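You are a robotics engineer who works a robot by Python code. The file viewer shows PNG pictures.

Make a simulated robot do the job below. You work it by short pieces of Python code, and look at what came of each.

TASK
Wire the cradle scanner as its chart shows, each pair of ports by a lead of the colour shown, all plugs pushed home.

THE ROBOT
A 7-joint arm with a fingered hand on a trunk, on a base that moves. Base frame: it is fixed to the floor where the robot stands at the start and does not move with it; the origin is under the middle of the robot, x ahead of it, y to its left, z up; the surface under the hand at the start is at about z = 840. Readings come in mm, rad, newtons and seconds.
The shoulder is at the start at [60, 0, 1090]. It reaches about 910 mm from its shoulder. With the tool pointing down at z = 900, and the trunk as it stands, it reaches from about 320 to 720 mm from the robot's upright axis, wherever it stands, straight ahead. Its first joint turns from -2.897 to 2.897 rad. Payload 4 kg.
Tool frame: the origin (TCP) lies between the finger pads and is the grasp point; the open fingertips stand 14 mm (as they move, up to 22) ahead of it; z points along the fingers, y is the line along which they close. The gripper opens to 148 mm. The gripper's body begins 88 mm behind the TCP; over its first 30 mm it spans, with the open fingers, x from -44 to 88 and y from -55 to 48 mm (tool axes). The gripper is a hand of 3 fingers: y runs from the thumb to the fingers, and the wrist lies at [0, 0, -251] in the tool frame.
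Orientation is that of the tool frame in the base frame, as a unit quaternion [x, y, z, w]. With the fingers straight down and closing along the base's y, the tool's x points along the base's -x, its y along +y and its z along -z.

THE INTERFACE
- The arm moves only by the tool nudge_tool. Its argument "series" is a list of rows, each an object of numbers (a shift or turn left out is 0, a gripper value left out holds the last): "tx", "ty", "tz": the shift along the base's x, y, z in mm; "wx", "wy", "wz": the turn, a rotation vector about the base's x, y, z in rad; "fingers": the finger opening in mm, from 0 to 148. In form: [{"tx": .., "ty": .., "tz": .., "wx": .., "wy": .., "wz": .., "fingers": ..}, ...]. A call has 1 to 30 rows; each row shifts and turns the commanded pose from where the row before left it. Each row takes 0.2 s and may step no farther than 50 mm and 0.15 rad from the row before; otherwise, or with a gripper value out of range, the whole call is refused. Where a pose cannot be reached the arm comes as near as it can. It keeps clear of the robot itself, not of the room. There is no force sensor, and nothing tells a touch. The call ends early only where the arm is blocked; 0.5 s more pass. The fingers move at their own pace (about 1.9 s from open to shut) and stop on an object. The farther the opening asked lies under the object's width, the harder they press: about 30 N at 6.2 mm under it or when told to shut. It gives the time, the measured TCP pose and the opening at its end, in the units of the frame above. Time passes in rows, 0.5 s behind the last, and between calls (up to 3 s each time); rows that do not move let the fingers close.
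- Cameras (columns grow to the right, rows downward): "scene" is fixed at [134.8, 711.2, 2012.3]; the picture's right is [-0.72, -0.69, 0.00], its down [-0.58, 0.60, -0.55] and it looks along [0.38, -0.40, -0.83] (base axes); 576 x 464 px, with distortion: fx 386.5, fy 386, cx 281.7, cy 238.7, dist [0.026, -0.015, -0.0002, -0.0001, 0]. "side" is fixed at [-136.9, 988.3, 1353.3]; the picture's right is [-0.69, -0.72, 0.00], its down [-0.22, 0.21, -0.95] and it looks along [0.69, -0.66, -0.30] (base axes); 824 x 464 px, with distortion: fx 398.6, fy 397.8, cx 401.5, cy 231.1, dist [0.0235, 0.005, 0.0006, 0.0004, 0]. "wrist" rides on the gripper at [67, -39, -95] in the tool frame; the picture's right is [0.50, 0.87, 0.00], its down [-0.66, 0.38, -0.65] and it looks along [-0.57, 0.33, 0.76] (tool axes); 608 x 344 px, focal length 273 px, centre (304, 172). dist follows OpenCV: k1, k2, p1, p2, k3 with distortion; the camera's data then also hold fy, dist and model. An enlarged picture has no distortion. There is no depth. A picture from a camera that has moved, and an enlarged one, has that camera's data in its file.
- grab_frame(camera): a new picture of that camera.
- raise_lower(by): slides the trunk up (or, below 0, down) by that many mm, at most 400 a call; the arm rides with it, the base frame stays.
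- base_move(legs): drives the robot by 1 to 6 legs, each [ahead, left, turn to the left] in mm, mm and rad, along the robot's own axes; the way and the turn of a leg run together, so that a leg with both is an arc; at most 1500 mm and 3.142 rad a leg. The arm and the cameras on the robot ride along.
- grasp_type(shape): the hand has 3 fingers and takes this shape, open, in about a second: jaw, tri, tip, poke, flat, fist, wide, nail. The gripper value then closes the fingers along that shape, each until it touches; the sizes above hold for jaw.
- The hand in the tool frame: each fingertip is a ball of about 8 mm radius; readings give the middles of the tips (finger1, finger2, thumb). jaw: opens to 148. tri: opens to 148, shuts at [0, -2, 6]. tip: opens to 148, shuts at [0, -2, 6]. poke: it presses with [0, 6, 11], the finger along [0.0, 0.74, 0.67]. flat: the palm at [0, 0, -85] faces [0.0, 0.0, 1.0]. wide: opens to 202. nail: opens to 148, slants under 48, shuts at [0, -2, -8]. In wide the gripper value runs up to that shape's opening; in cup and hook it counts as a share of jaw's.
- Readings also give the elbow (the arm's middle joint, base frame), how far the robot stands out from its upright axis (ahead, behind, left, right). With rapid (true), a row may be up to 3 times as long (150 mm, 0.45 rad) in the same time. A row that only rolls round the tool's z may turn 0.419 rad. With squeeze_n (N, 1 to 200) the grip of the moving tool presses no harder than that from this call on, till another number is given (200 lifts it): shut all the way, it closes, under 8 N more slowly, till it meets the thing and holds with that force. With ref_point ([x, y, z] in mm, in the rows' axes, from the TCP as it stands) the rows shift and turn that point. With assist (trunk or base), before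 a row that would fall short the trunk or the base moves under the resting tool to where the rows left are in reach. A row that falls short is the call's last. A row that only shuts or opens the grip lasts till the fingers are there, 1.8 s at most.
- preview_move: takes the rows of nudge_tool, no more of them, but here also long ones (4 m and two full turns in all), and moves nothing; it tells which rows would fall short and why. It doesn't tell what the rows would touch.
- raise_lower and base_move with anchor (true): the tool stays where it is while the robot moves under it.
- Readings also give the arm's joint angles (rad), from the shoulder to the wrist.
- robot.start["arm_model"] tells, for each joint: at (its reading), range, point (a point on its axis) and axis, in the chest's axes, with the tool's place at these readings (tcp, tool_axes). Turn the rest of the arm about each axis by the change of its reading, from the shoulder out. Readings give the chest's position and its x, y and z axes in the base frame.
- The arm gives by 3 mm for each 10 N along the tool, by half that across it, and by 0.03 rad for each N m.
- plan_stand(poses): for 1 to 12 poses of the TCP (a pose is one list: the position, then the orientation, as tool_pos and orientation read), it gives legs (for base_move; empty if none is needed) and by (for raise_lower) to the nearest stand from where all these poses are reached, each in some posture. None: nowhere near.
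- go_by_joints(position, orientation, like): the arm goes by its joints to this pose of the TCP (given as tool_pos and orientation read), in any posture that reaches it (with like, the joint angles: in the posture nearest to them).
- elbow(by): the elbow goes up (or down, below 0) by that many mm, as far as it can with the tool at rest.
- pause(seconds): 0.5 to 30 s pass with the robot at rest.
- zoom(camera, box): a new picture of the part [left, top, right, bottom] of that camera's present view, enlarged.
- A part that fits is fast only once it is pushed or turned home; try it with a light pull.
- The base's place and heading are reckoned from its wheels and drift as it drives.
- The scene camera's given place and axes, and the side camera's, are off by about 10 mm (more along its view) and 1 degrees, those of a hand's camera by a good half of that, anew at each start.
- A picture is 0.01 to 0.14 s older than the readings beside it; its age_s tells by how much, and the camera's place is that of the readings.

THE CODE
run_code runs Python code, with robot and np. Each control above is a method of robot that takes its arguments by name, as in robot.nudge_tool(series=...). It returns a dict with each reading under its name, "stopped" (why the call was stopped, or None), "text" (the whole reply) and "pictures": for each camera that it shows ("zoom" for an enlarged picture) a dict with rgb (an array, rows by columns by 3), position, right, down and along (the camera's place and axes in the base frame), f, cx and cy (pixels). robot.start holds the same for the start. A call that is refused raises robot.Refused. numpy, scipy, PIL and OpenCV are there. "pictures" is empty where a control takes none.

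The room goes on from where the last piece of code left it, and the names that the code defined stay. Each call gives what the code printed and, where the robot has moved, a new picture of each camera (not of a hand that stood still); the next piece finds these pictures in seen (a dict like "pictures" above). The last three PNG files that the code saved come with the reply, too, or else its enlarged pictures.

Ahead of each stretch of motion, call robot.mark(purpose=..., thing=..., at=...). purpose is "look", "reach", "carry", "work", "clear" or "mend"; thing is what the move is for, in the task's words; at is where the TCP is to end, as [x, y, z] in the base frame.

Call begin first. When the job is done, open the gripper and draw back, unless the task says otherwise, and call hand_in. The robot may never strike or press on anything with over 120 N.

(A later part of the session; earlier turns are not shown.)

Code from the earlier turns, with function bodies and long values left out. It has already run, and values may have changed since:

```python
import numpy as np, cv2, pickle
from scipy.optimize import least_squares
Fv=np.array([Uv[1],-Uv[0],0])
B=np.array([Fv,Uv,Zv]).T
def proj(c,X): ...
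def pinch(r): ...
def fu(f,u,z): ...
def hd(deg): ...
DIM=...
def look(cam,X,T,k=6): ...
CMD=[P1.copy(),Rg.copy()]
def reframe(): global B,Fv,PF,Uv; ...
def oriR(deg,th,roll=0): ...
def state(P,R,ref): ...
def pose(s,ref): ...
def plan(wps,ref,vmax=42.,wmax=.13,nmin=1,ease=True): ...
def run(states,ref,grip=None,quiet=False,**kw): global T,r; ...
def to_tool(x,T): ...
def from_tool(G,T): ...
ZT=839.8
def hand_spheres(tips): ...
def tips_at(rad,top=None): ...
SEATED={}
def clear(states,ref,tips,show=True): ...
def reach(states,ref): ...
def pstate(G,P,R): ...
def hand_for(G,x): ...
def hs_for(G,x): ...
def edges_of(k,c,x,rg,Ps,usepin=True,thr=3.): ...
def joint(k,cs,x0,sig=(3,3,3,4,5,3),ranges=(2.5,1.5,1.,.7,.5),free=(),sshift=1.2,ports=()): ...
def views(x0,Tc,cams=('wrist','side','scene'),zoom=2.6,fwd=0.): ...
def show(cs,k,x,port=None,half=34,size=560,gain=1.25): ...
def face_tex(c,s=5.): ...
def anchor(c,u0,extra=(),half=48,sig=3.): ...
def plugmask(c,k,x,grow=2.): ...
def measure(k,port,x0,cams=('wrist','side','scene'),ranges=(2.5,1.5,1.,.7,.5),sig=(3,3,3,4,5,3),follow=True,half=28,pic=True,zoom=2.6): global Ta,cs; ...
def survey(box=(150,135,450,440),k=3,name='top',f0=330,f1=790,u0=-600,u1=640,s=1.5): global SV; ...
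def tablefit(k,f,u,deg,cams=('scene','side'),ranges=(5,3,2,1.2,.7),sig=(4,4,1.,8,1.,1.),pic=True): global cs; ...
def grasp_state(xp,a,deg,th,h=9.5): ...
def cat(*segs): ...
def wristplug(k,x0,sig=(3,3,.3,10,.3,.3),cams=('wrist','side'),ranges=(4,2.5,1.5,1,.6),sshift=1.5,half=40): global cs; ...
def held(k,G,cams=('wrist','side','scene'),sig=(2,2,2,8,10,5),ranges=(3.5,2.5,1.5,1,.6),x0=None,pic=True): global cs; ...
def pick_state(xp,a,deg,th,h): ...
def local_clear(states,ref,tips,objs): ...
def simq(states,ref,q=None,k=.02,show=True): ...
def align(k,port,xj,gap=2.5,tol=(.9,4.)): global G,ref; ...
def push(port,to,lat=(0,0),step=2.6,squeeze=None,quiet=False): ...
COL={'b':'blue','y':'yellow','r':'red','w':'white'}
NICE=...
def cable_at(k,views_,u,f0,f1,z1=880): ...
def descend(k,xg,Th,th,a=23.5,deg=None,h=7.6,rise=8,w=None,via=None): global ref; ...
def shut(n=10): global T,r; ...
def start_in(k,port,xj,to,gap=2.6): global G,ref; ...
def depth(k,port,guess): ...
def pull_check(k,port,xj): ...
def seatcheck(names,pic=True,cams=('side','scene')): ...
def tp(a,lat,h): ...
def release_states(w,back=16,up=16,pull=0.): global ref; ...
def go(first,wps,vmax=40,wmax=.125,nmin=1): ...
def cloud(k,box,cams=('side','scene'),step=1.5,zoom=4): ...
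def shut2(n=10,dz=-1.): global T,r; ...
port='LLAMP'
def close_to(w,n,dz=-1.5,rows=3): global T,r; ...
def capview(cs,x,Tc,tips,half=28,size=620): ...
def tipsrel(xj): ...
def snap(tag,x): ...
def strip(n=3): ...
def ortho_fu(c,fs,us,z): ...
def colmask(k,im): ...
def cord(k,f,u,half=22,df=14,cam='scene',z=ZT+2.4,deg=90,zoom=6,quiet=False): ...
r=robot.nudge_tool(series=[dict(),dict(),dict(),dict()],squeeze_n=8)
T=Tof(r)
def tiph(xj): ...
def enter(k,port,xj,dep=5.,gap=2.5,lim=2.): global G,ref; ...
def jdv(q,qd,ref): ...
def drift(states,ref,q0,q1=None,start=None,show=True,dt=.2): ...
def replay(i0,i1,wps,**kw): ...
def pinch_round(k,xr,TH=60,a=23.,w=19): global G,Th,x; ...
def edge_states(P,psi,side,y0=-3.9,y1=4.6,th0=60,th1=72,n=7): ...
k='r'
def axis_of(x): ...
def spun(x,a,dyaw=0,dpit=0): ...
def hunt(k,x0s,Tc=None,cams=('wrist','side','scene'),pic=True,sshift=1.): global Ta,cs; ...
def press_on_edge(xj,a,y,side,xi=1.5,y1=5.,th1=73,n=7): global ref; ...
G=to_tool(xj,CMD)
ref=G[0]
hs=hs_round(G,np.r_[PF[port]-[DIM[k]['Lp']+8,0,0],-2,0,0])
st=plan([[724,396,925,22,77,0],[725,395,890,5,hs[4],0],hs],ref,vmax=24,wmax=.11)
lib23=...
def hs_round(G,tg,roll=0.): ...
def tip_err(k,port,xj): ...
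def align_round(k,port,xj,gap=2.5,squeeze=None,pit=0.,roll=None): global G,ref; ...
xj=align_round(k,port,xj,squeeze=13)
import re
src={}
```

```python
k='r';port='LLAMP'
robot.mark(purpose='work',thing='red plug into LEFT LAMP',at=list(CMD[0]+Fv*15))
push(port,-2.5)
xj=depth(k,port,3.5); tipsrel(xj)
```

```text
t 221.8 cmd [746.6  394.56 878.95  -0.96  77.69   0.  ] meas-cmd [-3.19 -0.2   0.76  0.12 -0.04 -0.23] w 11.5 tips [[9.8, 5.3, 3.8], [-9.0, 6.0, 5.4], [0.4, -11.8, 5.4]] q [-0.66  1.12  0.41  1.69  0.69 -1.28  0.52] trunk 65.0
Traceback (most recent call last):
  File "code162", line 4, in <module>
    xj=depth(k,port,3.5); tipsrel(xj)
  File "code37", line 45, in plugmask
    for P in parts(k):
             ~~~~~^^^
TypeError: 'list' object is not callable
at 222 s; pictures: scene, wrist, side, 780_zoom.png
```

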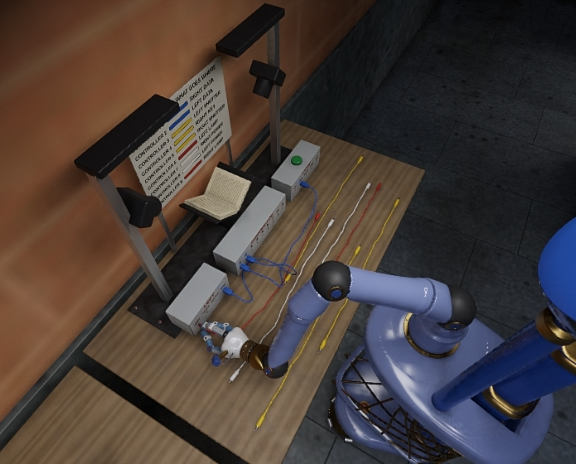

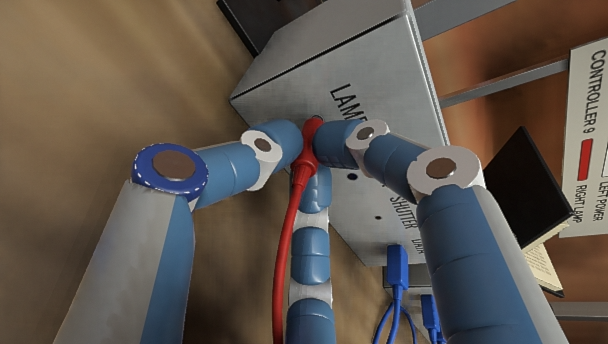

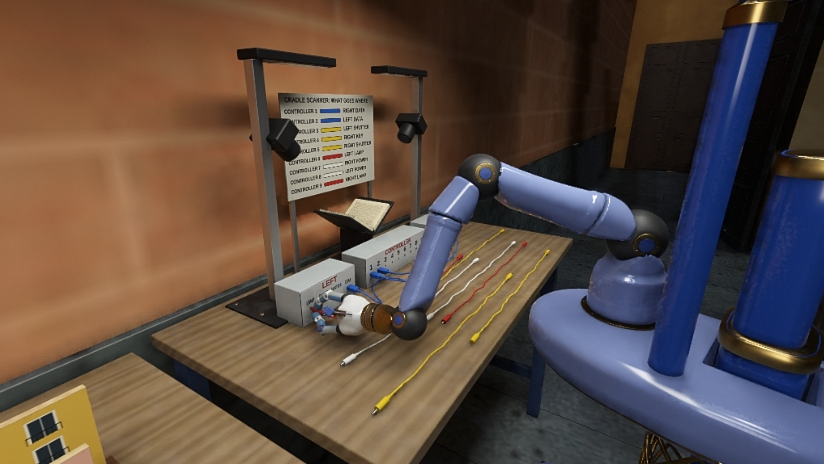

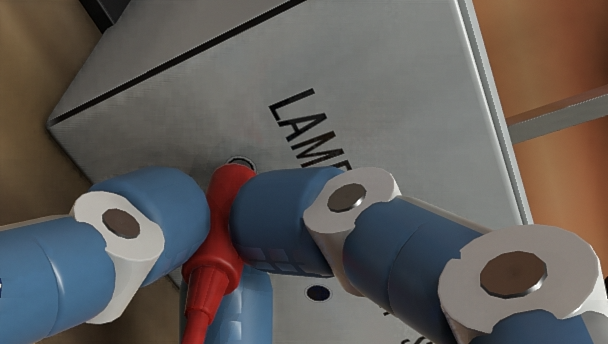

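```python
_s=src['parts'][1]; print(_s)
exec(_s.split('\n\n')[0] if False else re.split(r'(?m)^(?=[^\s])',_s)[1],globals())
xj=depth(k,port,4.5); tipsrel(xj)
```

```text
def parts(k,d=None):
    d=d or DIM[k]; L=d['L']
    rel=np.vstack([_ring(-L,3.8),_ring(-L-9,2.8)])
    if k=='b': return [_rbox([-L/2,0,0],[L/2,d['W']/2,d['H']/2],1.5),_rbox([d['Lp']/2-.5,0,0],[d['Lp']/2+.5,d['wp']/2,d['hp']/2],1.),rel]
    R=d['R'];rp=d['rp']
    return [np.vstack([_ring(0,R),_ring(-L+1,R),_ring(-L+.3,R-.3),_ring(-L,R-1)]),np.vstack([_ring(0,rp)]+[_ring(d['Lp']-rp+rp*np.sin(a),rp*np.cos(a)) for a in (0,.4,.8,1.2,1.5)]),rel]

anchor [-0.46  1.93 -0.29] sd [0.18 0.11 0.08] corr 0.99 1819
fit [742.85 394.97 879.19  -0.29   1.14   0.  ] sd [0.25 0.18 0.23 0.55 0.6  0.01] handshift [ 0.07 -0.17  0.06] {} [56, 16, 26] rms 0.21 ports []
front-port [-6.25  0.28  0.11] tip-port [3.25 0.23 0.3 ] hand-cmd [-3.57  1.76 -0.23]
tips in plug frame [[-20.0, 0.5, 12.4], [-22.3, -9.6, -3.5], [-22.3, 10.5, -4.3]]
at 222 s; pictures: o.png
```

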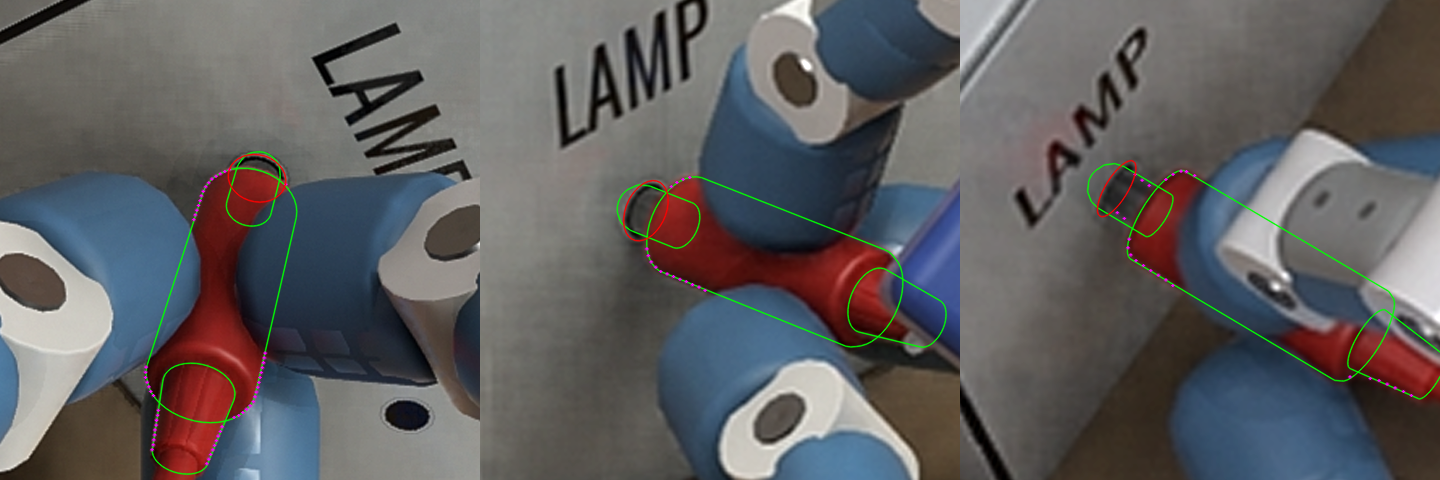

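```python
push(port,6.0,squeeze=20)
xj=depth(k,port,1.0); tipsrel(xj)
```

```text
t 222.9 cmd [755.1  394.56 878.95  -0.96  77.69   0.  ] meas-cmd [-5.92  0.62  0.33  0.02 -0.1  -0.18] w 12.2 tips [[7.9, 4.8, 3.4], [-9.0, 6.0, 5.4], [-0.2, -11.4, 5.5]] q [-0.66  1.13  0.4   1.66  0.68 -1.26  0.51] trunk 65.0
anchor [0.8  1.67 0.26] sd [0.16 0.1  0.08] corr 0.99 1527
fit [749.13 394.81 879.39   0.51   0.91  -0.  ] sd [0.24 0.19 0.24 0.55 0.57 0.01] handshift [ 0.04 -0.2   0.06] {} [54, 15, 22] rms 0.18 ports []
front-port [0.03 0.11 0.31] tip-port [9.53 0.2  0.46] hand-cmd [-5.08  1.47  0.32]
tips in plug frame [[-20.2, 0.1, 10.9], [-21.7, -9.4, -3.2], [-21.4, 10.0, -4.4]]
at 223 s; pictures: scene, wrist, side, o.png
```

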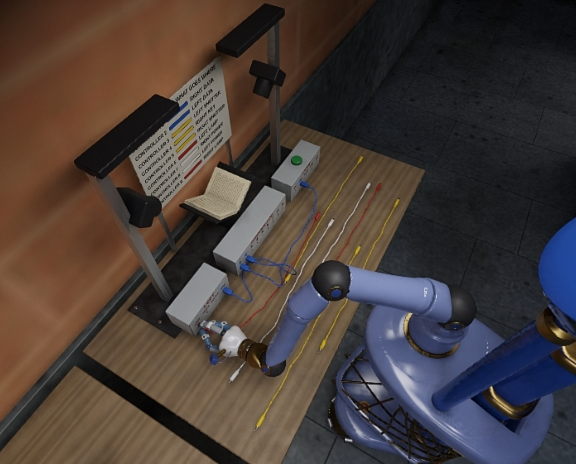

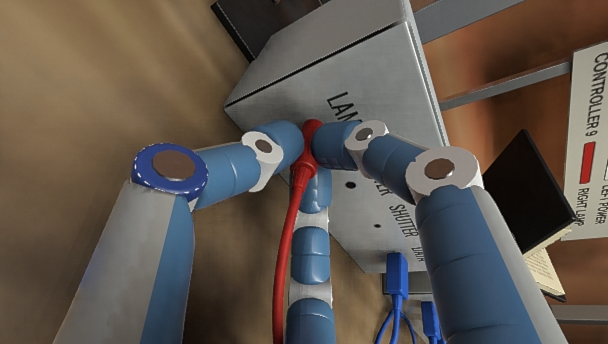

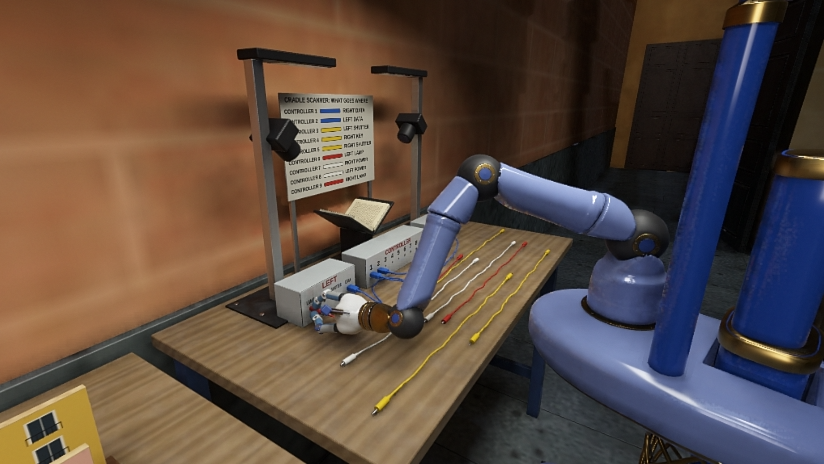

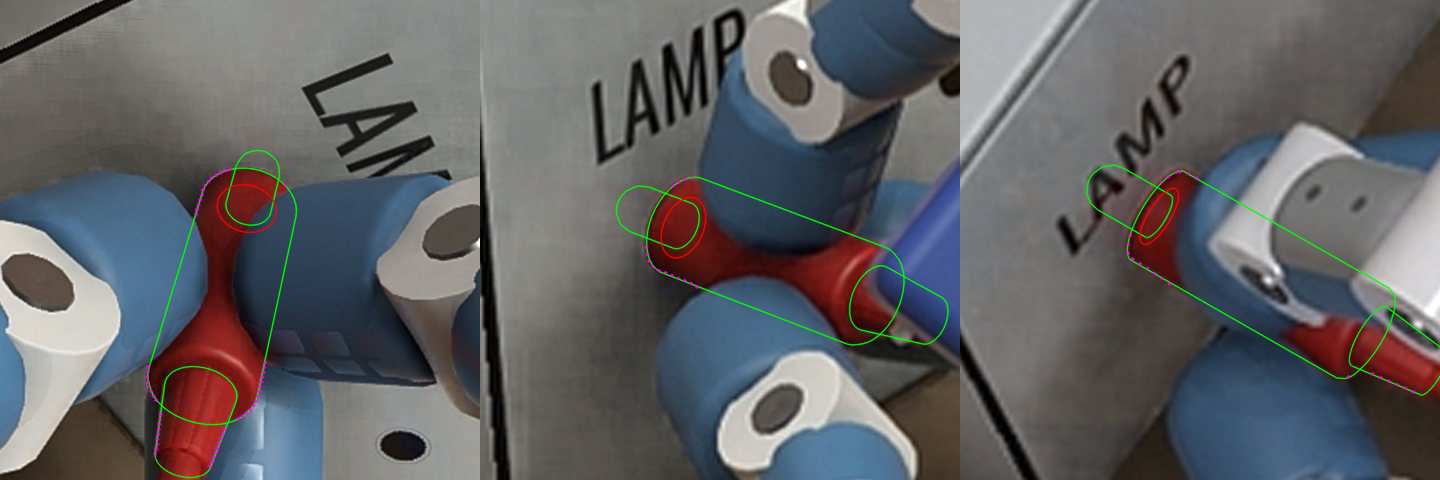

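```python
push(port,-0.9,step=3.5)
xj=depth(k,port,.1); tipsrel(xj)
```

```text
t 223.6 cmd [748.2  394.56 878.95  -0.96  77.69   0.  ] meas-cmd [ 1.03  0.03 -0.03  0.1  -0.02 -0.08] w 11.5 tips [[8.9, 5.6, 4.1], [-8.4, 6.2, 4.9], [-0.7, -12.4, 5.5]] q [-0.66  1.13  0.4   1.67  0.68 -1.28  0.52] trunk 65.0
anchor [-0.45  0.97 -0.05] sd [0.16 0.1  0.08] corr 0.99 1604
fit [749.18 394.81 879.34   1.51   0.96   0.  ] sd [0.24 0.18 0.22 0.56 0.54 0.01] handshift [ 0.14 -0.11  0.02] {} [58, 20, 23] rms 0.20 ports []
front-port [0.08 0.12 0.26] tip-port [9.58 0.37 0.42] hand-cmd [ 0.72  0.87 -0.03]
tips in plug frame [[-20.4, -0.4, 11.7], [-23.4, -9.5, -2.8], [-22.6, 10.5, -5.5]]
at 224 s; pictures: scene, wrist, side, o.png
```

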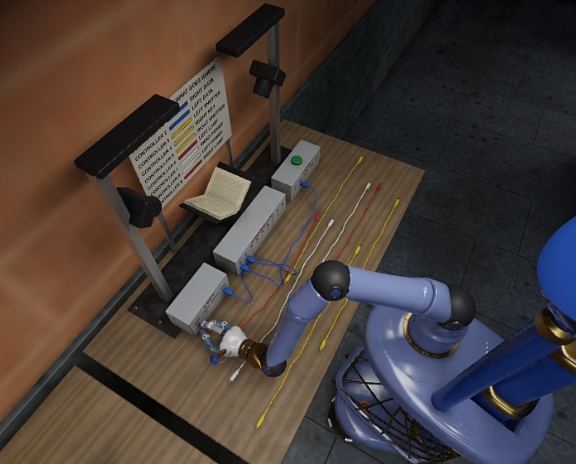

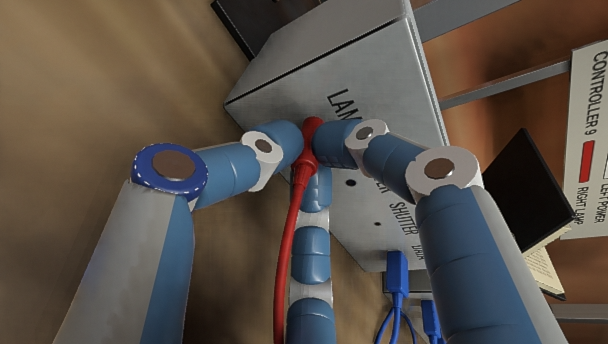

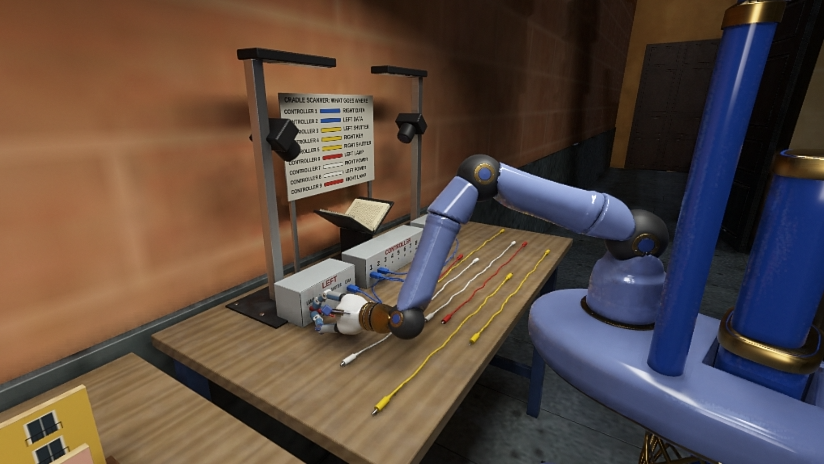

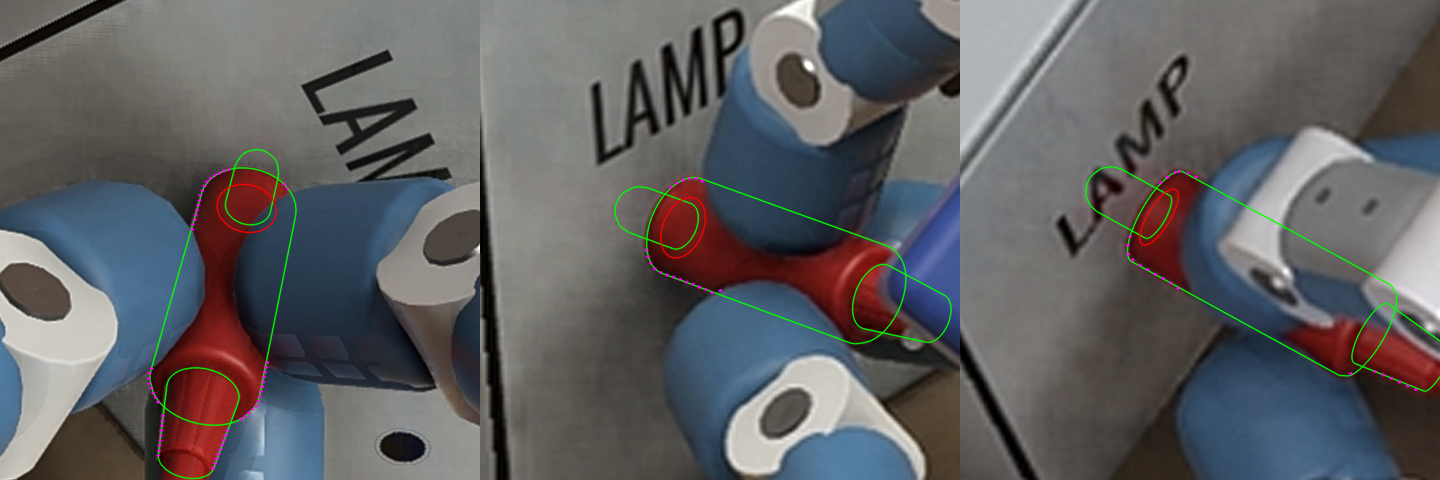

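```python
SEATED['LLAMP']='r'
survey()
```

```text
at 224 s; pictures: top.png
```

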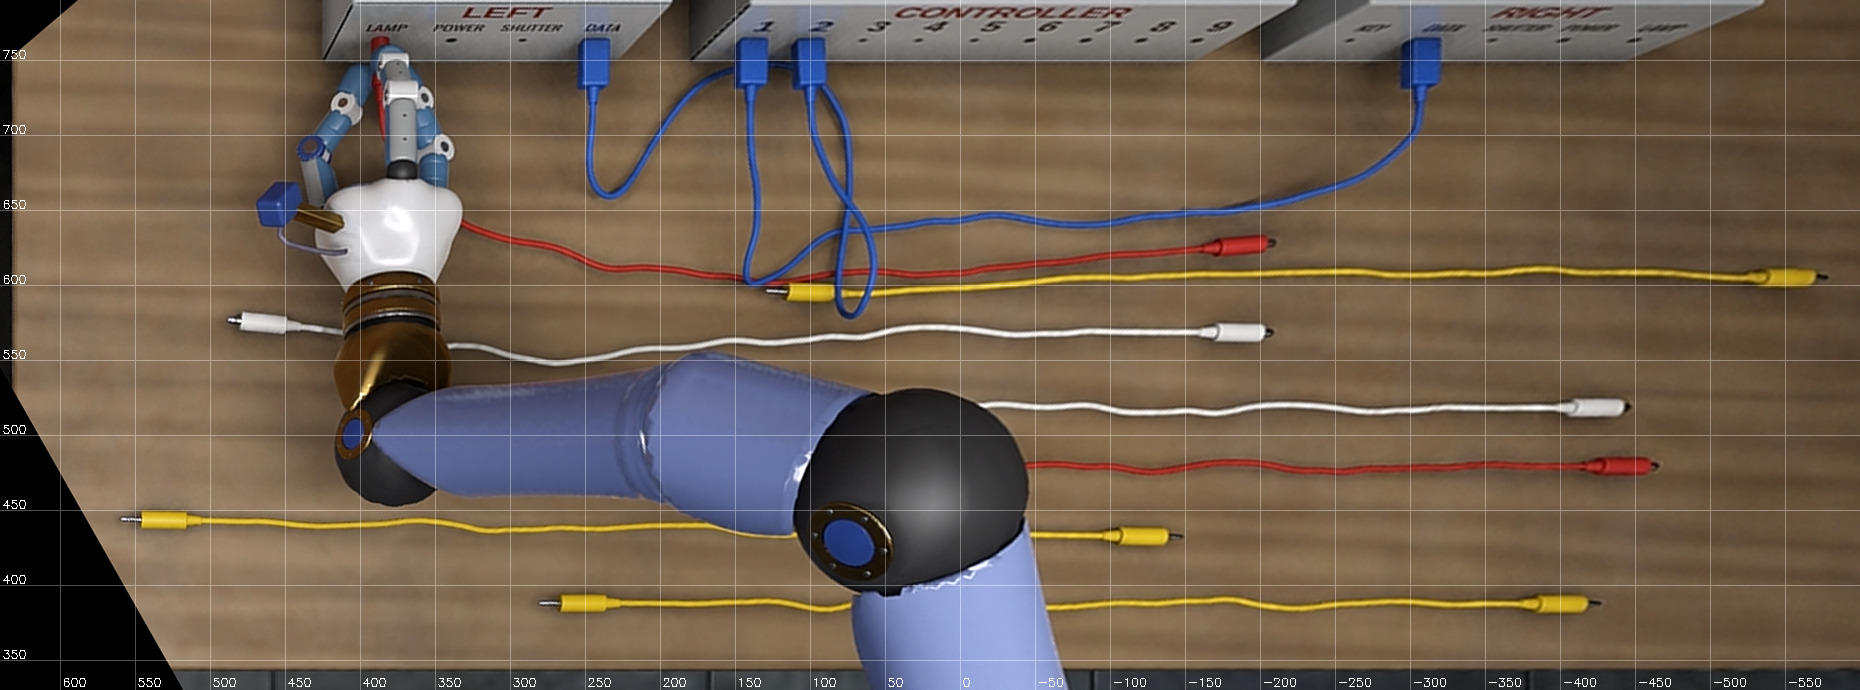

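```python
xr=tablefit('r',628,-205,-88)
print(xr)
for kk,f in (('y',609),('b',651)):
    for u in (-165,-185,-205,-225):
        for cam in ('scene','side'):
            cord(kk,f+(0 if kk=='y' else max(0,(-u-185)*.13)),u,half=12,df=10,cam=cam)
c=look('scene',fu(628,-190,ZT+4),T,6); c2=look('side',fu(628,-190,ZT+4),T,6)
from PIL import Image
Image.fromarray(np.hstack([c['rgb'][:460],c2['rgb'][:460]])).save('z.png')
```

```text
fit [ 627.04 -199.85  845.52  -84.97   -0.62   -0.02] sd [0.21 0.45 0.34 0.52 0.73 1.  ] handshift [0. 0. 0.] {} [64, 43] rms 0.23 ports []
[ 627.04 -199.85  845.52  -84.97   -0.62   -0.02]
cord scene [ 608.03 -165.    842.2 ] heading 90.7 width 5.2 n 25 rms 0.05
cord side [ 607.98 -165.    842.2 ] heading 90.7 width 7.0 n 25 rms 0.06
cord scene [ 607.75 -185.    842.2 ] heading 90.5 width 5.0 n 25 rms 0.05
cord side [ 607.07 -185.    842.2 ] heading 89.8 width 6.4 n 25 rms 0.07
cord scene [ 608.24 -205.    842.2 ] heading 92.2 width 5.0 n 25 rms 0.04
cord side [ 607.88 -205.    842.2 ] heading 94.0 width 6.4 n 25 rms 0.05
cord scene [ 608.99 -225.    842.2 ] heading 91.5 width 5.0 n 25 rms 0.04
cord side [ 609.66 -225.    842.2 ] heading 93.2 width 6.8 n 25 rms 0.05
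cord scene [ 649.31 -165.    842.2 ] heading 91.5 width 3.6 n 25 rms 0.08
cord side [ 653.  -165.   842.2] heading 98.1 width 4.0 n 25 rms 0.06
cord scene [ 650.72 -185.    842.2 ] heading 98.8 width 3.6 n 25 rms 0.08
cord side [ 655.  -185.   842.2] heading 97.4 width 4.0 n 25 rms 0.06
cord scene [ 653.96 -205.    842.2 ] heading 100.0 width 3.4 n 25 rms 0.05
cord side [ 659.07 -205.    842.2 ] heading 103.5 width 3.8 n 25 rms 0.07
cord scene [ 658.57 -225.    842.2 ] heading 105.9 width 3.4 n 25 rms 0.06
cord side [ 663.82 -225.    842.2 ] heading 101.3 width 3.8 n 18 rms 0.06
at 224 s; pictures: o.png, z.png
```

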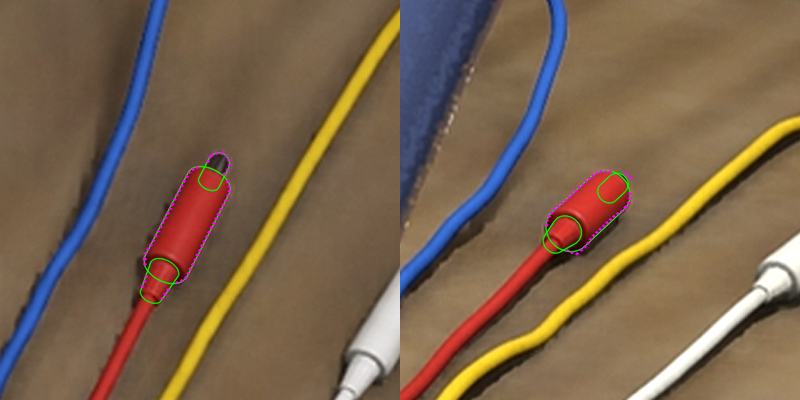

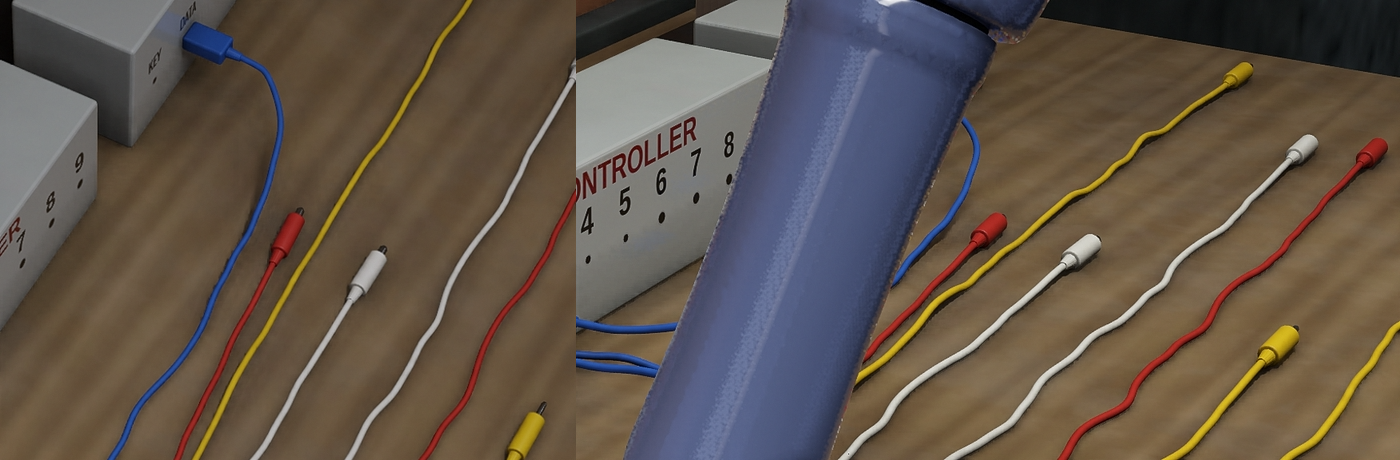

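```python
print(src['finger_pts'][1])
for th in (60,50,40):
  for w in (12,20):
    rf=pinch(8+w/2); s=grasp_state(np.array([0,0,5.8+ZT,0,0,0.]),0,0,th,7.4); P,R=pose(s,rf)
    S=hand_spheres(tips_at(8+w/2))
    print(th,w,[(n,np.round(B.T@(P+R@c)-[0,0,ZT],1).tolist()) for c,rr,n in S if n in('tip1','dist1','fing1')][:5])
print(grasp_state(xr,23,-85,60,7.4))
import dis
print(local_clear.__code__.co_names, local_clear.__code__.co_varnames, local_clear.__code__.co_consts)
```

```text
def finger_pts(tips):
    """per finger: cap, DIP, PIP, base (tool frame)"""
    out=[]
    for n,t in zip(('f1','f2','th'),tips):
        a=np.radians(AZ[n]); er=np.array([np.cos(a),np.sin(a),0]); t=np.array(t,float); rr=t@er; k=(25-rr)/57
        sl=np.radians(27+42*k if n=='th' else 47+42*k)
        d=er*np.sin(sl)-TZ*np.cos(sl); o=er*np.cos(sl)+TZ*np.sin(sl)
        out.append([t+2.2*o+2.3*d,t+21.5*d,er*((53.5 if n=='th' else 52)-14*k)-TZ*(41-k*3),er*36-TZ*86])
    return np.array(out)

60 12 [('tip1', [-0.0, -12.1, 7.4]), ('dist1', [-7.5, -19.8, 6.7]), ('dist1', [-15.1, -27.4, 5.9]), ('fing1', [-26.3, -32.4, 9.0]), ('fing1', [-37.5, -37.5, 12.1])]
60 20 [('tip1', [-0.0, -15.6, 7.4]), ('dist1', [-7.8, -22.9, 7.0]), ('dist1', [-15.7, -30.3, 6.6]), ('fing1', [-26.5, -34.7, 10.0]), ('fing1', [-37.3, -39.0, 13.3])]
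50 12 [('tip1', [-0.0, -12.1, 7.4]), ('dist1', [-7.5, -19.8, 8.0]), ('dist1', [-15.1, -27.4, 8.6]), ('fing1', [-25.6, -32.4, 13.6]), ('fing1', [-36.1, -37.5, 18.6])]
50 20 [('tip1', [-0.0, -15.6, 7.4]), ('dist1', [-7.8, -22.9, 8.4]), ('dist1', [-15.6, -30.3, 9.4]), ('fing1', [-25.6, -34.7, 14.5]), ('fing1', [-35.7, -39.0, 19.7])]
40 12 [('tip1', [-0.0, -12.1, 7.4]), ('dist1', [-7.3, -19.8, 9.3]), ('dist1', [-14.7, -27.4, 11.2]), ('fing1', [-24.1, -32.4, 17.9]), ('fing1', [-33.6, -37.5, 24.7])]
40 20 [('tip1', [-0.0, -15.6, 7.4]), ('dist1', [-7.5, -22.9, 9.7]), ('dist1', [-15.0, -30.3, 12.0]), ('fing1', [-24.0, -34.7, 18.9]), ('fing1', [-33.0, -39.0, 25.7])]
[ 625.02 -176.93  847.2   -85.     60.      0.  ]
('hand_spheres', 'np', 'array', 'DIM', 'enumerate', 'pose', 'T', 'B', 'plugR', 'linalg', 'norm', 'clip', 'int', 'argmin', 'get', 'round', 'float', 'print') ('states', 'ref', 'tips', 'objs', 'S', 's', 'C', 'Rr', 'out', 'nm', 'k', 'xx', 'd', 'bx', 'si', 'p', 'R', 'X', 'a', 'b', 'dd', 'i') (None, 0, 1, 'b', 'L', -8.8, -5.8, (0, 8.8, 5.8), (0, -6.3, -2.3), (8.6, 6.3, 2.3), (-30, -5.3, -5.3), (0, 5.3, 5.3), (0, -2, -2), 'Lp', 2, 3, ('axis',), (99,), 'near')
at 224 s; pictures: none, as the robot has not moved
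```

```python
lib='''
def pf(x,a,lat,h):
    """table point a behind the plug's front, lat to its left, h over the table"""
    e=B.T@hd(x[3]); l=B.T@hd(x[3]+90); p=x[:3]-a*e+lat*l; p[2]=ZT+h; return p
def reref(s,w,ref): return state(*pose(s,pinch(8+w/2)),ref)
def spread_states(x,ref,th=20,w0=8,w1=62,lat0=3,lat1=0,a0=-17,a1=30,h=8.6,TH=58):
    """rows: tips land ahead of the plug, spread, slide back along it, then lean over for the pinch"""
    out=[]; d=x[3]
    for t,ta in ((.0,0),(.27,0),(.54,.08),(.8,.3),(1,.6),(1,1.)):
        w=w0+(w1-w0)*t; out.append((reref(np.r_[pf(x,a0+(a1-a0)*ta,lat0+(lat1-lat0)*t,h),d,th,0],w,ref),w))
    n=max(int(np.ceil((TH-th)/7.4)),3)
    for i in range(1,n+1):
        t=i/n; w=w1+(19-w1)*min(1,max(0,(i-1)/(n-2))); out.append((reref(np.r_[pf(x,a1+(23-a1)*t,lat1*(1-t),h+(20.4-h)*min(1,t*2.2)),d,th+(TH-th)*t,0],w,ref),w))
    return [o[0] for o in out],[o[1] for o in out]
'''
open('lib24.py','w').write(lib); exec(lib,globals())
ref=pinch(12); s=state(*CMD,ref); print(s)
for th in (20,30):
    sp,ws=spread_states(xr,ref,th=th)
    wps=[s+[-28,0,22,0,-3,0],np.r_[640,300,985,-12,70,0],np.r_[620,20,1000,-62,62,0],np.r_[sp[0][:3]+[0,25,75],-83,th+10,0],sp[0]+[0,0,14,0,0,0],sp[0]]
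    st=go([s,s],wps,vmax=46,wmax=.14); print(len(st),len(sp))
    simq(st+sp,ref,k=0); clear(st[3:],ref,tips_at(12)); clear(sp,ref,tips_at(39))
```

```text
[726.23 393.43 874.18  -0.96  77.69   0.  ]
23 12
[[ -0.96  77.69  -0.66   1.13   0.4    1.68   0.68  -1.28   0.52   0.  ]
 [ -0.96  77.69  -0.66   1.13   0.4    1.68   0.68  -1.28   0.52   0.  ]
 [ -0.96  76.55  -0.65   1.09   0.42   1.72   0.71  -1.28   0.52   0.  ]
 [ -1.03  74.31  -0.65   1.     0.46   1.81   0.77  -1.27   0.5    0.  ]
 [ -3.1   72.69  -0.62   0.88   0.5    1.93   0.86  -1.28   0.48   0.  ]
 [ -6.41  71.57  -0.58   0.77   0.54   2.03   0.96  -1.27   0.47   0.  ]
 [-10.81  70.35  -0.53   0.67   0.56   2.11   1.05  -1.26   0.47   0.  ]
 [-17.33  68.89  -0.49   0.61   0.56   2.15   1.15  -1.26   0.47   0.  ]
 [-24.9   67.91  -0.45   0.59   0.56   2.15   1.25  -1.28   0.47   0.  ]
 [-32.48  67.08  -0.42   0.57   0.54   2.14   1.34  -1.3    0.46   0.  ]
 [-40.06  66.24  -0.38   0.56   0.53   2.12   1.43  -1.31   0.45   0.  ]
 [-47.63  65.26  -0.33   0.56   0.5    2.09   1.5   -1.32   0.43   0.  ]
 [-55.12  63.96  -0.27   0.55   0.48   2.06   1.57  -1.31   0.41   0.  ]
 [-61.63  62.14  -0.2    0.55   0.45   2.02   1.62  -1.29   0.37   0.  ]
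 [-66.71  58.85  -0.12   0.54   0.43   1.98   1.67  -1.22   0.31   0.  ]
 [-71.14  53.88  -0.02   0.55   0.41   1.92   1.74  -1.14   0.22   0.  ]
 [-75.14  47.87   0.09   0.57   0.4    1.84   1.82  -1.06   0.1    0.  ]
 [-78.71  41.15   0.2    0.62   0.4    1.74   1.93  -0.99  -0.04   0.  ]
 [-81.68  34.13   0.31   0.69   0.42   1.63   2.05  -0.95  -0.2    0.  ]
 [-83.74  26.79   0.41   0.78   0.46   1.53   2.16  -0.93  -0.34   0.  ]
 [-84.8   21.08   0.47   0.87   0.48   1.45   2.23  -0.92  -0.44   0.  ]
 [-84.97  20.     0.47   0.91   0.48   1.43   2.22  -0.89  -0.44   0.  ]
 [-84.97  20.     0.47   0.92   0.47   1.43   2.21  -0.88  -0.43   0.  ]
 [-84.97  20.     0.47   0.92   0.47   1.43   2.21  -0.88  -0.43   0.  ]
 [-84.97  20.     0.48   0.92   0.47   1.43   2.22  -0.88  -0.44   0.  ]
 [-84.97  20.     0.48   0.92   0.47   1.43   2.22  -0.88  -0.44   0.  ]
 [-84.97  20.     0.47   0.91   0.47   1.45   2.22  -0.88  -0.42   0.  ]
 [-84.97  20.     0.46   0.89   0.47   1.48   2.21  -0.88  -0.39   0.  ]
 [-84.97  20.     0.43   0.87   0.47   1.53   2.21  -0.87  -0.34   0.  ]
 [-84.97  26.33   0.35   0.84   0.4    1.58   2.11  -0.86  -0.21   0.  ]
 [-84.97  32.67   0.26   0.82   0.32   1.63   2.01  -0.86  -0.07   0.  ]
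 [-84.97  39.     0.16   0.82   0.26   1.66   1.91  -0.89   0.08   0.  ]
 [-84.97  45.33   0.08   0.84   0.2    1.68   1.81  -0.93   0.21   0.  ]
 [-84.97  51.67   0.     0.88   0.14   1.7    1.73  -0.99   0.33   0.  ]
 [-84.97  58.    -0.06   0.92   0.1    1.69   1.67  -1.06   0.43   0.  ]]
clearance {'table': (0.6, 'tip1', 19)}
clearance {'table': (-4.0, 'tip1', 0)}
22 10
[[ -0.96  77.69  -0.66   1.13   0.4    1.68   0.68  -1.28   0.52   0.  ]
 [ -0.96  77.69  -0.66   1.13   0.4    1.68   0.68  -1.28   0.52   0.  ]
 [ -0.96  76.5   -0.65   1.09   0.42   1.72   0.71  -1.28   0.52   0.  ]
 [ -1.07  74.21  -0.64   1.     0.46   1.82   0.77  -1.27   0.5    0.  ]
 [ -3.36  72.58  -0.61   0.87   0.51   1.94   0.87  -1.28   0.48   0.  ]
 [ -6.92  71.42  -0.57   0.75   0.54   2.04   0.97  -1.27   0.47   0.  ]
 [-11.77  70.07  -0.52   0.65   0.56   2.12   1.07  -1.26   0.47   0.  ]
 [-19.    68.62  -0.48   0.61   0.56   2.15   1.17  -1.27   0.47   0.  ]
 [-26.91  67.61  -0.44   0.58   0.56   2.15   1.28  -1.28   0.46   0.  ]
 [-34.83  66.71  -0.4    0.57   0.54   2.14   1.37  -1.3    0.46   0.  ]
 [-42.74  65.77  -0.36   0.56   0.52   2.11   1.46  -1.31   0.44   0.  ]
 [-50.64  64.65  -0.31   0.55   0.5    2.08   1.53  -1.32   0.42   0.  ]
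 [-58.21  63.15  -0.24   0.55   0.47   2.04   1.6   -1.3    0.39   0.  ]
 [-64.22  61.03  -0.16   0.54   0.44   2.     1.64  -1.26   0.35   0.  ]
 [-69.16  57.96  -0.08   0.55   0.41   1.96   1.68  -1.2    0.29   0.  ]
 [-73.55  54.19   0.01   0.58   0.38   1.89   1.72  -1.13   0.22   0.  ]
 [-77.51  49.76   0.1    0.62   0.37   1.81   1.78  -1.07   0.14   0.  ]
 [-81.03  44.49   0.19   0.68   0.36   1.72   1.85  -1.     0.03   0.  ]
 [-83.63  37.52   0.29   0.76   0.38   1.62   1.95  -0.94  -0.09   0.  ]
 [-84.77  31.32   0.37   0.84   0.4    1.54   2.02  -0.9   -0.19   0.  ]
 [-84.97  30.     0.37   0.88   0.4    1.53   2.02  -0.87  -0.19   0.  ]
 [-84.97  30.     0.37   0.9    0.39   1.53   2.01  -0.86  -0.17   0.  ]
 [-84.97  30.     0.37   0.9    0.39   1.53   2.01  -0.86  -0.17   0.  ]
 [-84.97  30.     0.37   0.89   0.39   1.52   2.01  -0.86  -0.18   0.  ]
 [-84.97  30.     0.37   0.89   0.39   1.53   2.01  -0.86  -0.18   0.  ]
 [-84.97  30.     0.37   0.88   0.39   1.55   2.01  -0.87  -0.17   0.  ]
 [-84.97  30.     0.35   0.86   0.4    1.57   2.01  -0.87  -0.14   0.  ]
 [-84.97  30.     0.32   0.85   0.4    1.61   2.01  -0.88  -0.1    0.  ]
 [-84.97  37.     0.23   0.83   0.33   1.65   1.9   -0.9    0.04   0.  ]
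 [-84.97  44.     0.14   0.84   0.26   1.68   1.8   -0.95   0.19   0.  ]
 [-84.97  51.     0.05   0.88   0.21   1.7    1.71  -1.02   0.33   0.  ]
 [-84.97  58.    -0.02   0.93   0.15   1.69   1.64  -1.1    0.43   0.  ]]
clearance {'table': (0.6, 'tip1', 18)}
clearance {'table': (-6.1, 'tip1', 0)}
at 224 s; pictures: none, as the robot has not moved
```

```python
ref=pinch(12); s=state(*CMD,ref)
sp,ws=spread_states(xr,ref,th=22)
wps=[s+[-26,0,24,0,-3,0],np.r_[640,300,985,-12,70,0],np.r_[620,20,1000,-62,62,0],np.r_[sp[0][:3]+[0,25,75],-83,32,0],sp[0]+[0,0,14,0,0,0]]
st=go([s,s],wps,vmax=46,wmax=.14)
robot.mark(purpose='clear',thing='red plug in LEFT LAMP',at=list(pose(st[4],ref)[0]))
robot.mark(purpose='reach',thing='other red plug',at=list(pose(st[-1],ref)[0]))
run(st,ref,grip=lambda i,n:24 if i<8 else 8)
x,Th=wristplug('r',xr,sig=(1,1,.2,3,.3,.01),cams=('wrist','side','scene'),half=50)
print(B.T@(Th[0]-CMD[0]))
```

```text
t 229.0 cmd [ 631.52 -216.52  862.4   -84.97   22.      0.  ] meas-cmd [ 1.04  0.22  0.09  0.06  0.06 -0.22] w 7.9 tips [[10.4, 6.0, 6.0], [-10.0, 6.3, 5.9], [-0.7, -12.3, 6.1]] q [ 0.46  0.9   0.48  1.44  2.18 -0.91 -0.4 ] trunk 65.0
fit [ 626.79 -199.86  845.51  -85.54   -0.45   -0.02] sd [0.15 0.35 0.17 0.26 0.26 0.01] handshift [ 1.52  0.26 -0.41] {} [74, 42, 67] rms 0.28 ports []
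hand-cmd [ 2.06  0.37 -0.36] tips in plug frame [[33.3, 5.7, 23.6], [17.2, -5.0, 17.0], [15.9, 15.8, 16.2]]
[ 2.06  0.37 -0.36]
at 229 s; pictures: scene, wrist, side, o.png
```

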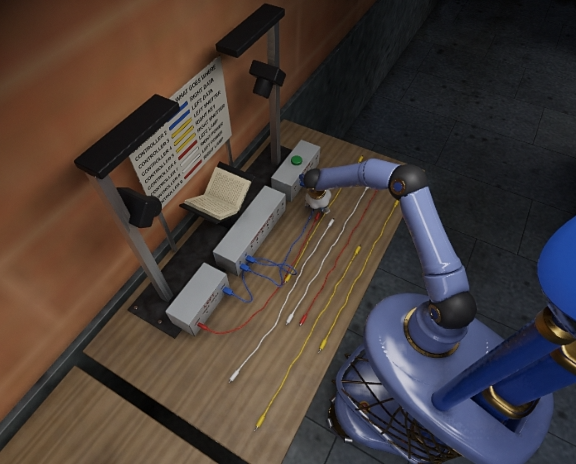

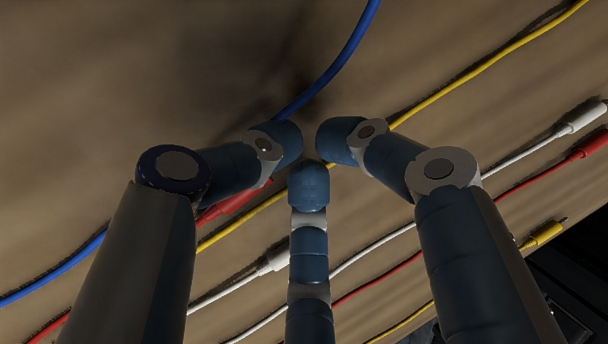

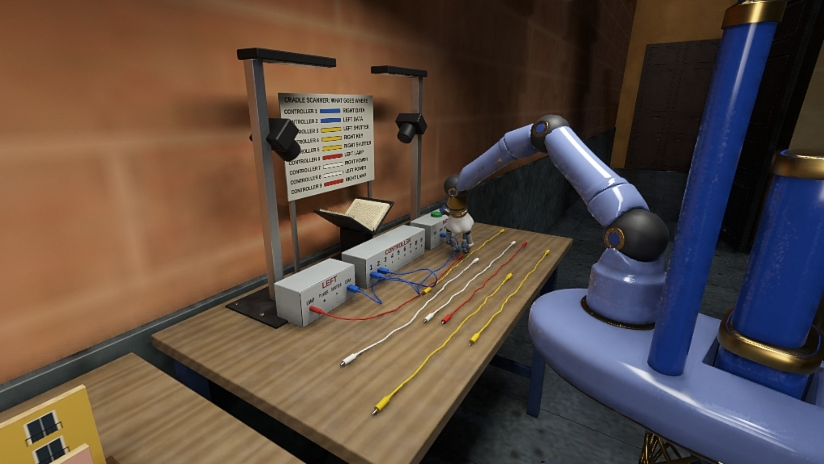

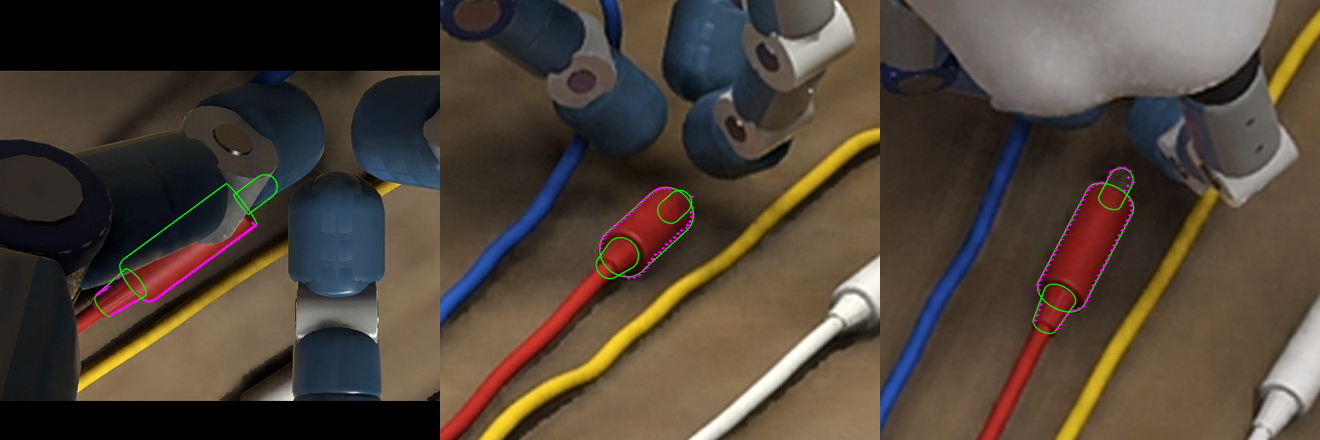

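```python
xr=x.copy(); xr[4:]=0
sp,ws=spread_states(xr,ref,th=22,TH=60); off=np.array([1.5,.3,-.3,0,0,0]); sp=[s_-off for s_ in sp]
s=state(*CMD,ref)
st=[s+(sp[0]-s)*.6]+sp; ws=[8]+ws
robot.mark(purpose='reach',thing='other red plug, parting the cords beside it',at=list(pose(st[-1],ref)[0]))
run(st,ref,grip=lambda i,n:ws[i])
ref=pinch(17.5)
x,Th=wristplug('r',xr,sig=(2,2,.2,4,.3,.01),cams=('wrist','side','scene'),half=55)
for kk,f in (('y',588),('b',662)):
    for u in (-150,-175):
        cord(kk,f,u,half=12,df=14)
```

```text
t 232.1 cmd [ 623.61 -178.6   862.88  -85.54   60.      0.  ] meas-cmd [-0.09 -0.62  1.33  0.36  0.13  0.17] w 21.9 tips [[11.8, 6.7, 3.3], [-12.7, 6.5, 3.9], [0.7, -14.1, 3.6]] q [-0.06  0.94  0.12  1.69  1.63 -1.11  0.46] trunk 65.0
fit [ 627.09 -200.31  845.53  -85.02   -0.03    0.  ] sd [0.38 0.89 0.19 0.31 0.28 0.01] handshift [ 0.19  0.25 -0.64] {} [42, 19, 1] rms 0.23 ports []
hand-cmd [ 0.13 -0.05  0.02] tips in plug frame [[-14.5, -1.4, 35.7], [-24.6, -13.4, 16.9], [-24.1, 11.1, 18.2]]
cord not found 0
cord not found 0
cord not found 0
cord not found 0
at 232 s; pictures: scene, wrist, side, o.png
```

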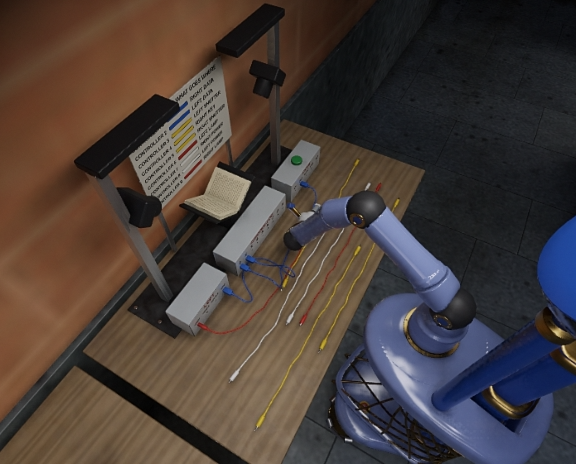

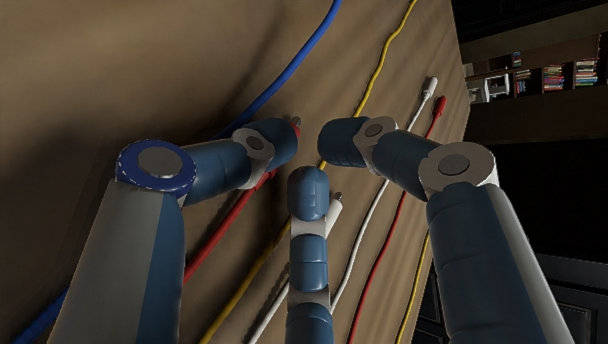

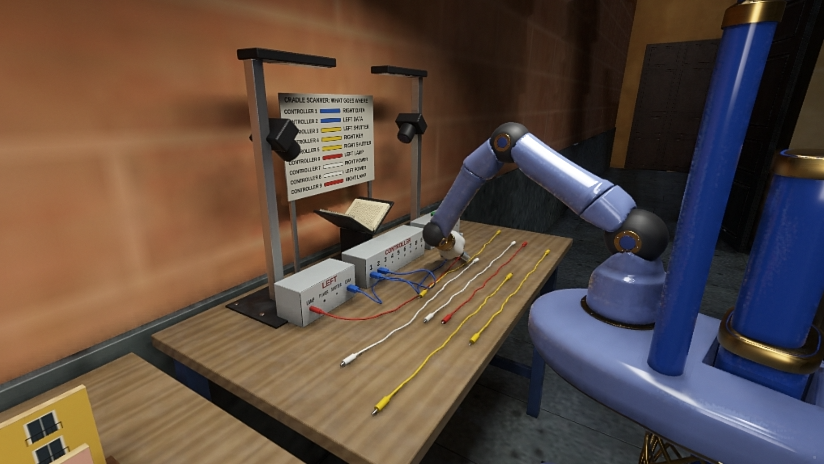

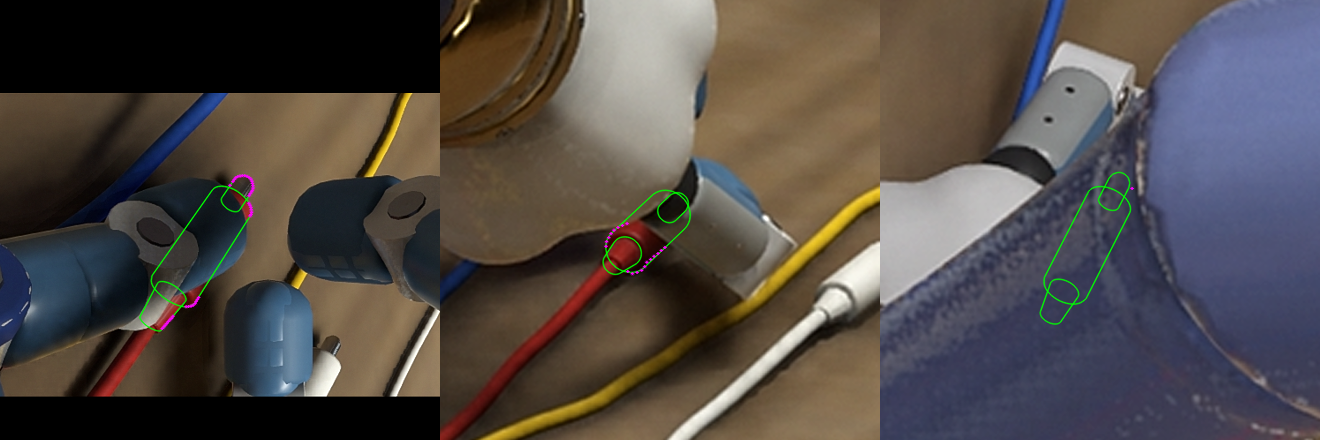

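```python
for u in (-130,-155,-180,-210):
    cord('y',592,u,half=10,df=14,cam='side')
for u in (-130,-200,-240):
    cord('y',592,u,half=10,df=16,cam='wrist',zoom=1.5)
for u in (-110,-150,-200):
    cord('b',660,u,half=10,df=20,cam='wrist',zoom=1.5)
c=look('wrist',fu(628,-160,ZT+4),T,1.3); 
def toptex(c,f0,f1,u0,u1,z=ZT+2.3,s=5):
    F,U=np.meshgrid(np.arange(f1,f0,-1/s),np.arange(u1,u0,-1/s),indexing='ij'); P=np.stack([F,U,np.full_like(F,z)],-1)@B.T
    uv=(proj(c,P)-.5).astype(np.float32); im=cv2.remap(c['rgb'],uv[...,0],uv[...,1],cv2.INTER_LINEAR); im=np.clip(im*1.4,0,255).astype(np.uint8).copy()
    for f in range(int(np.ceil(f0/10)*10),int(f1),10):
        y=int((f1-f)*s); cv2.line(im,(0,y),(im.shape[1],y),(200,200,200) if f%50==0 else (110,110,110),1); cv2.putText(im,str(f),(2,y-2),0,.4,(255,255,255),1)
    for u in range(int(np.ceil(u0/20)*20),int(u1),20):
        x_=int((u1-u)*s); cv2.line(im,(x_,0),(x_,im.shape[0]),(110,110,110),1); cv2.putText(im,str(u),(x_+2,im.shape[0]-4),0,.4,(255,255,255),1)
    return im
Image.fromarray(toptex(c,560,690,-260,-90)).save('z.png')
```

```text
cord side [ 590.96 -130.    842.2 ] heading 88.7 width 6.8 n 21 rms 0.11
cord side [ 589.15 -155.    842.2 ] heading 85.2 width 7.2 n 15 rms 0.25
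cord side [ 588.34 -180.    842.2 ] heading 95.1 width 5.2 n 21 rms 0.05
cord side [ 590.57 -210.    842.2 ] heading 93.0 width 6.0 n 21 rms 0.04
cord wrist [ 590.74 -130.    842.2 ] heading 86.9 width 4.8 n 21 rms 0.32
cord not found 1
cord not found 0
cord not found 0
cord wrist [ 656.72 -150.    842.2 ] heading 157.7 width 5.2 n 11 rms 2.62
cord wrist [ 647.88 -200.    842.2 ] heading 89.7 width 4.0 n 21 rms 0.03
at 232 s; pictures: z.png
```

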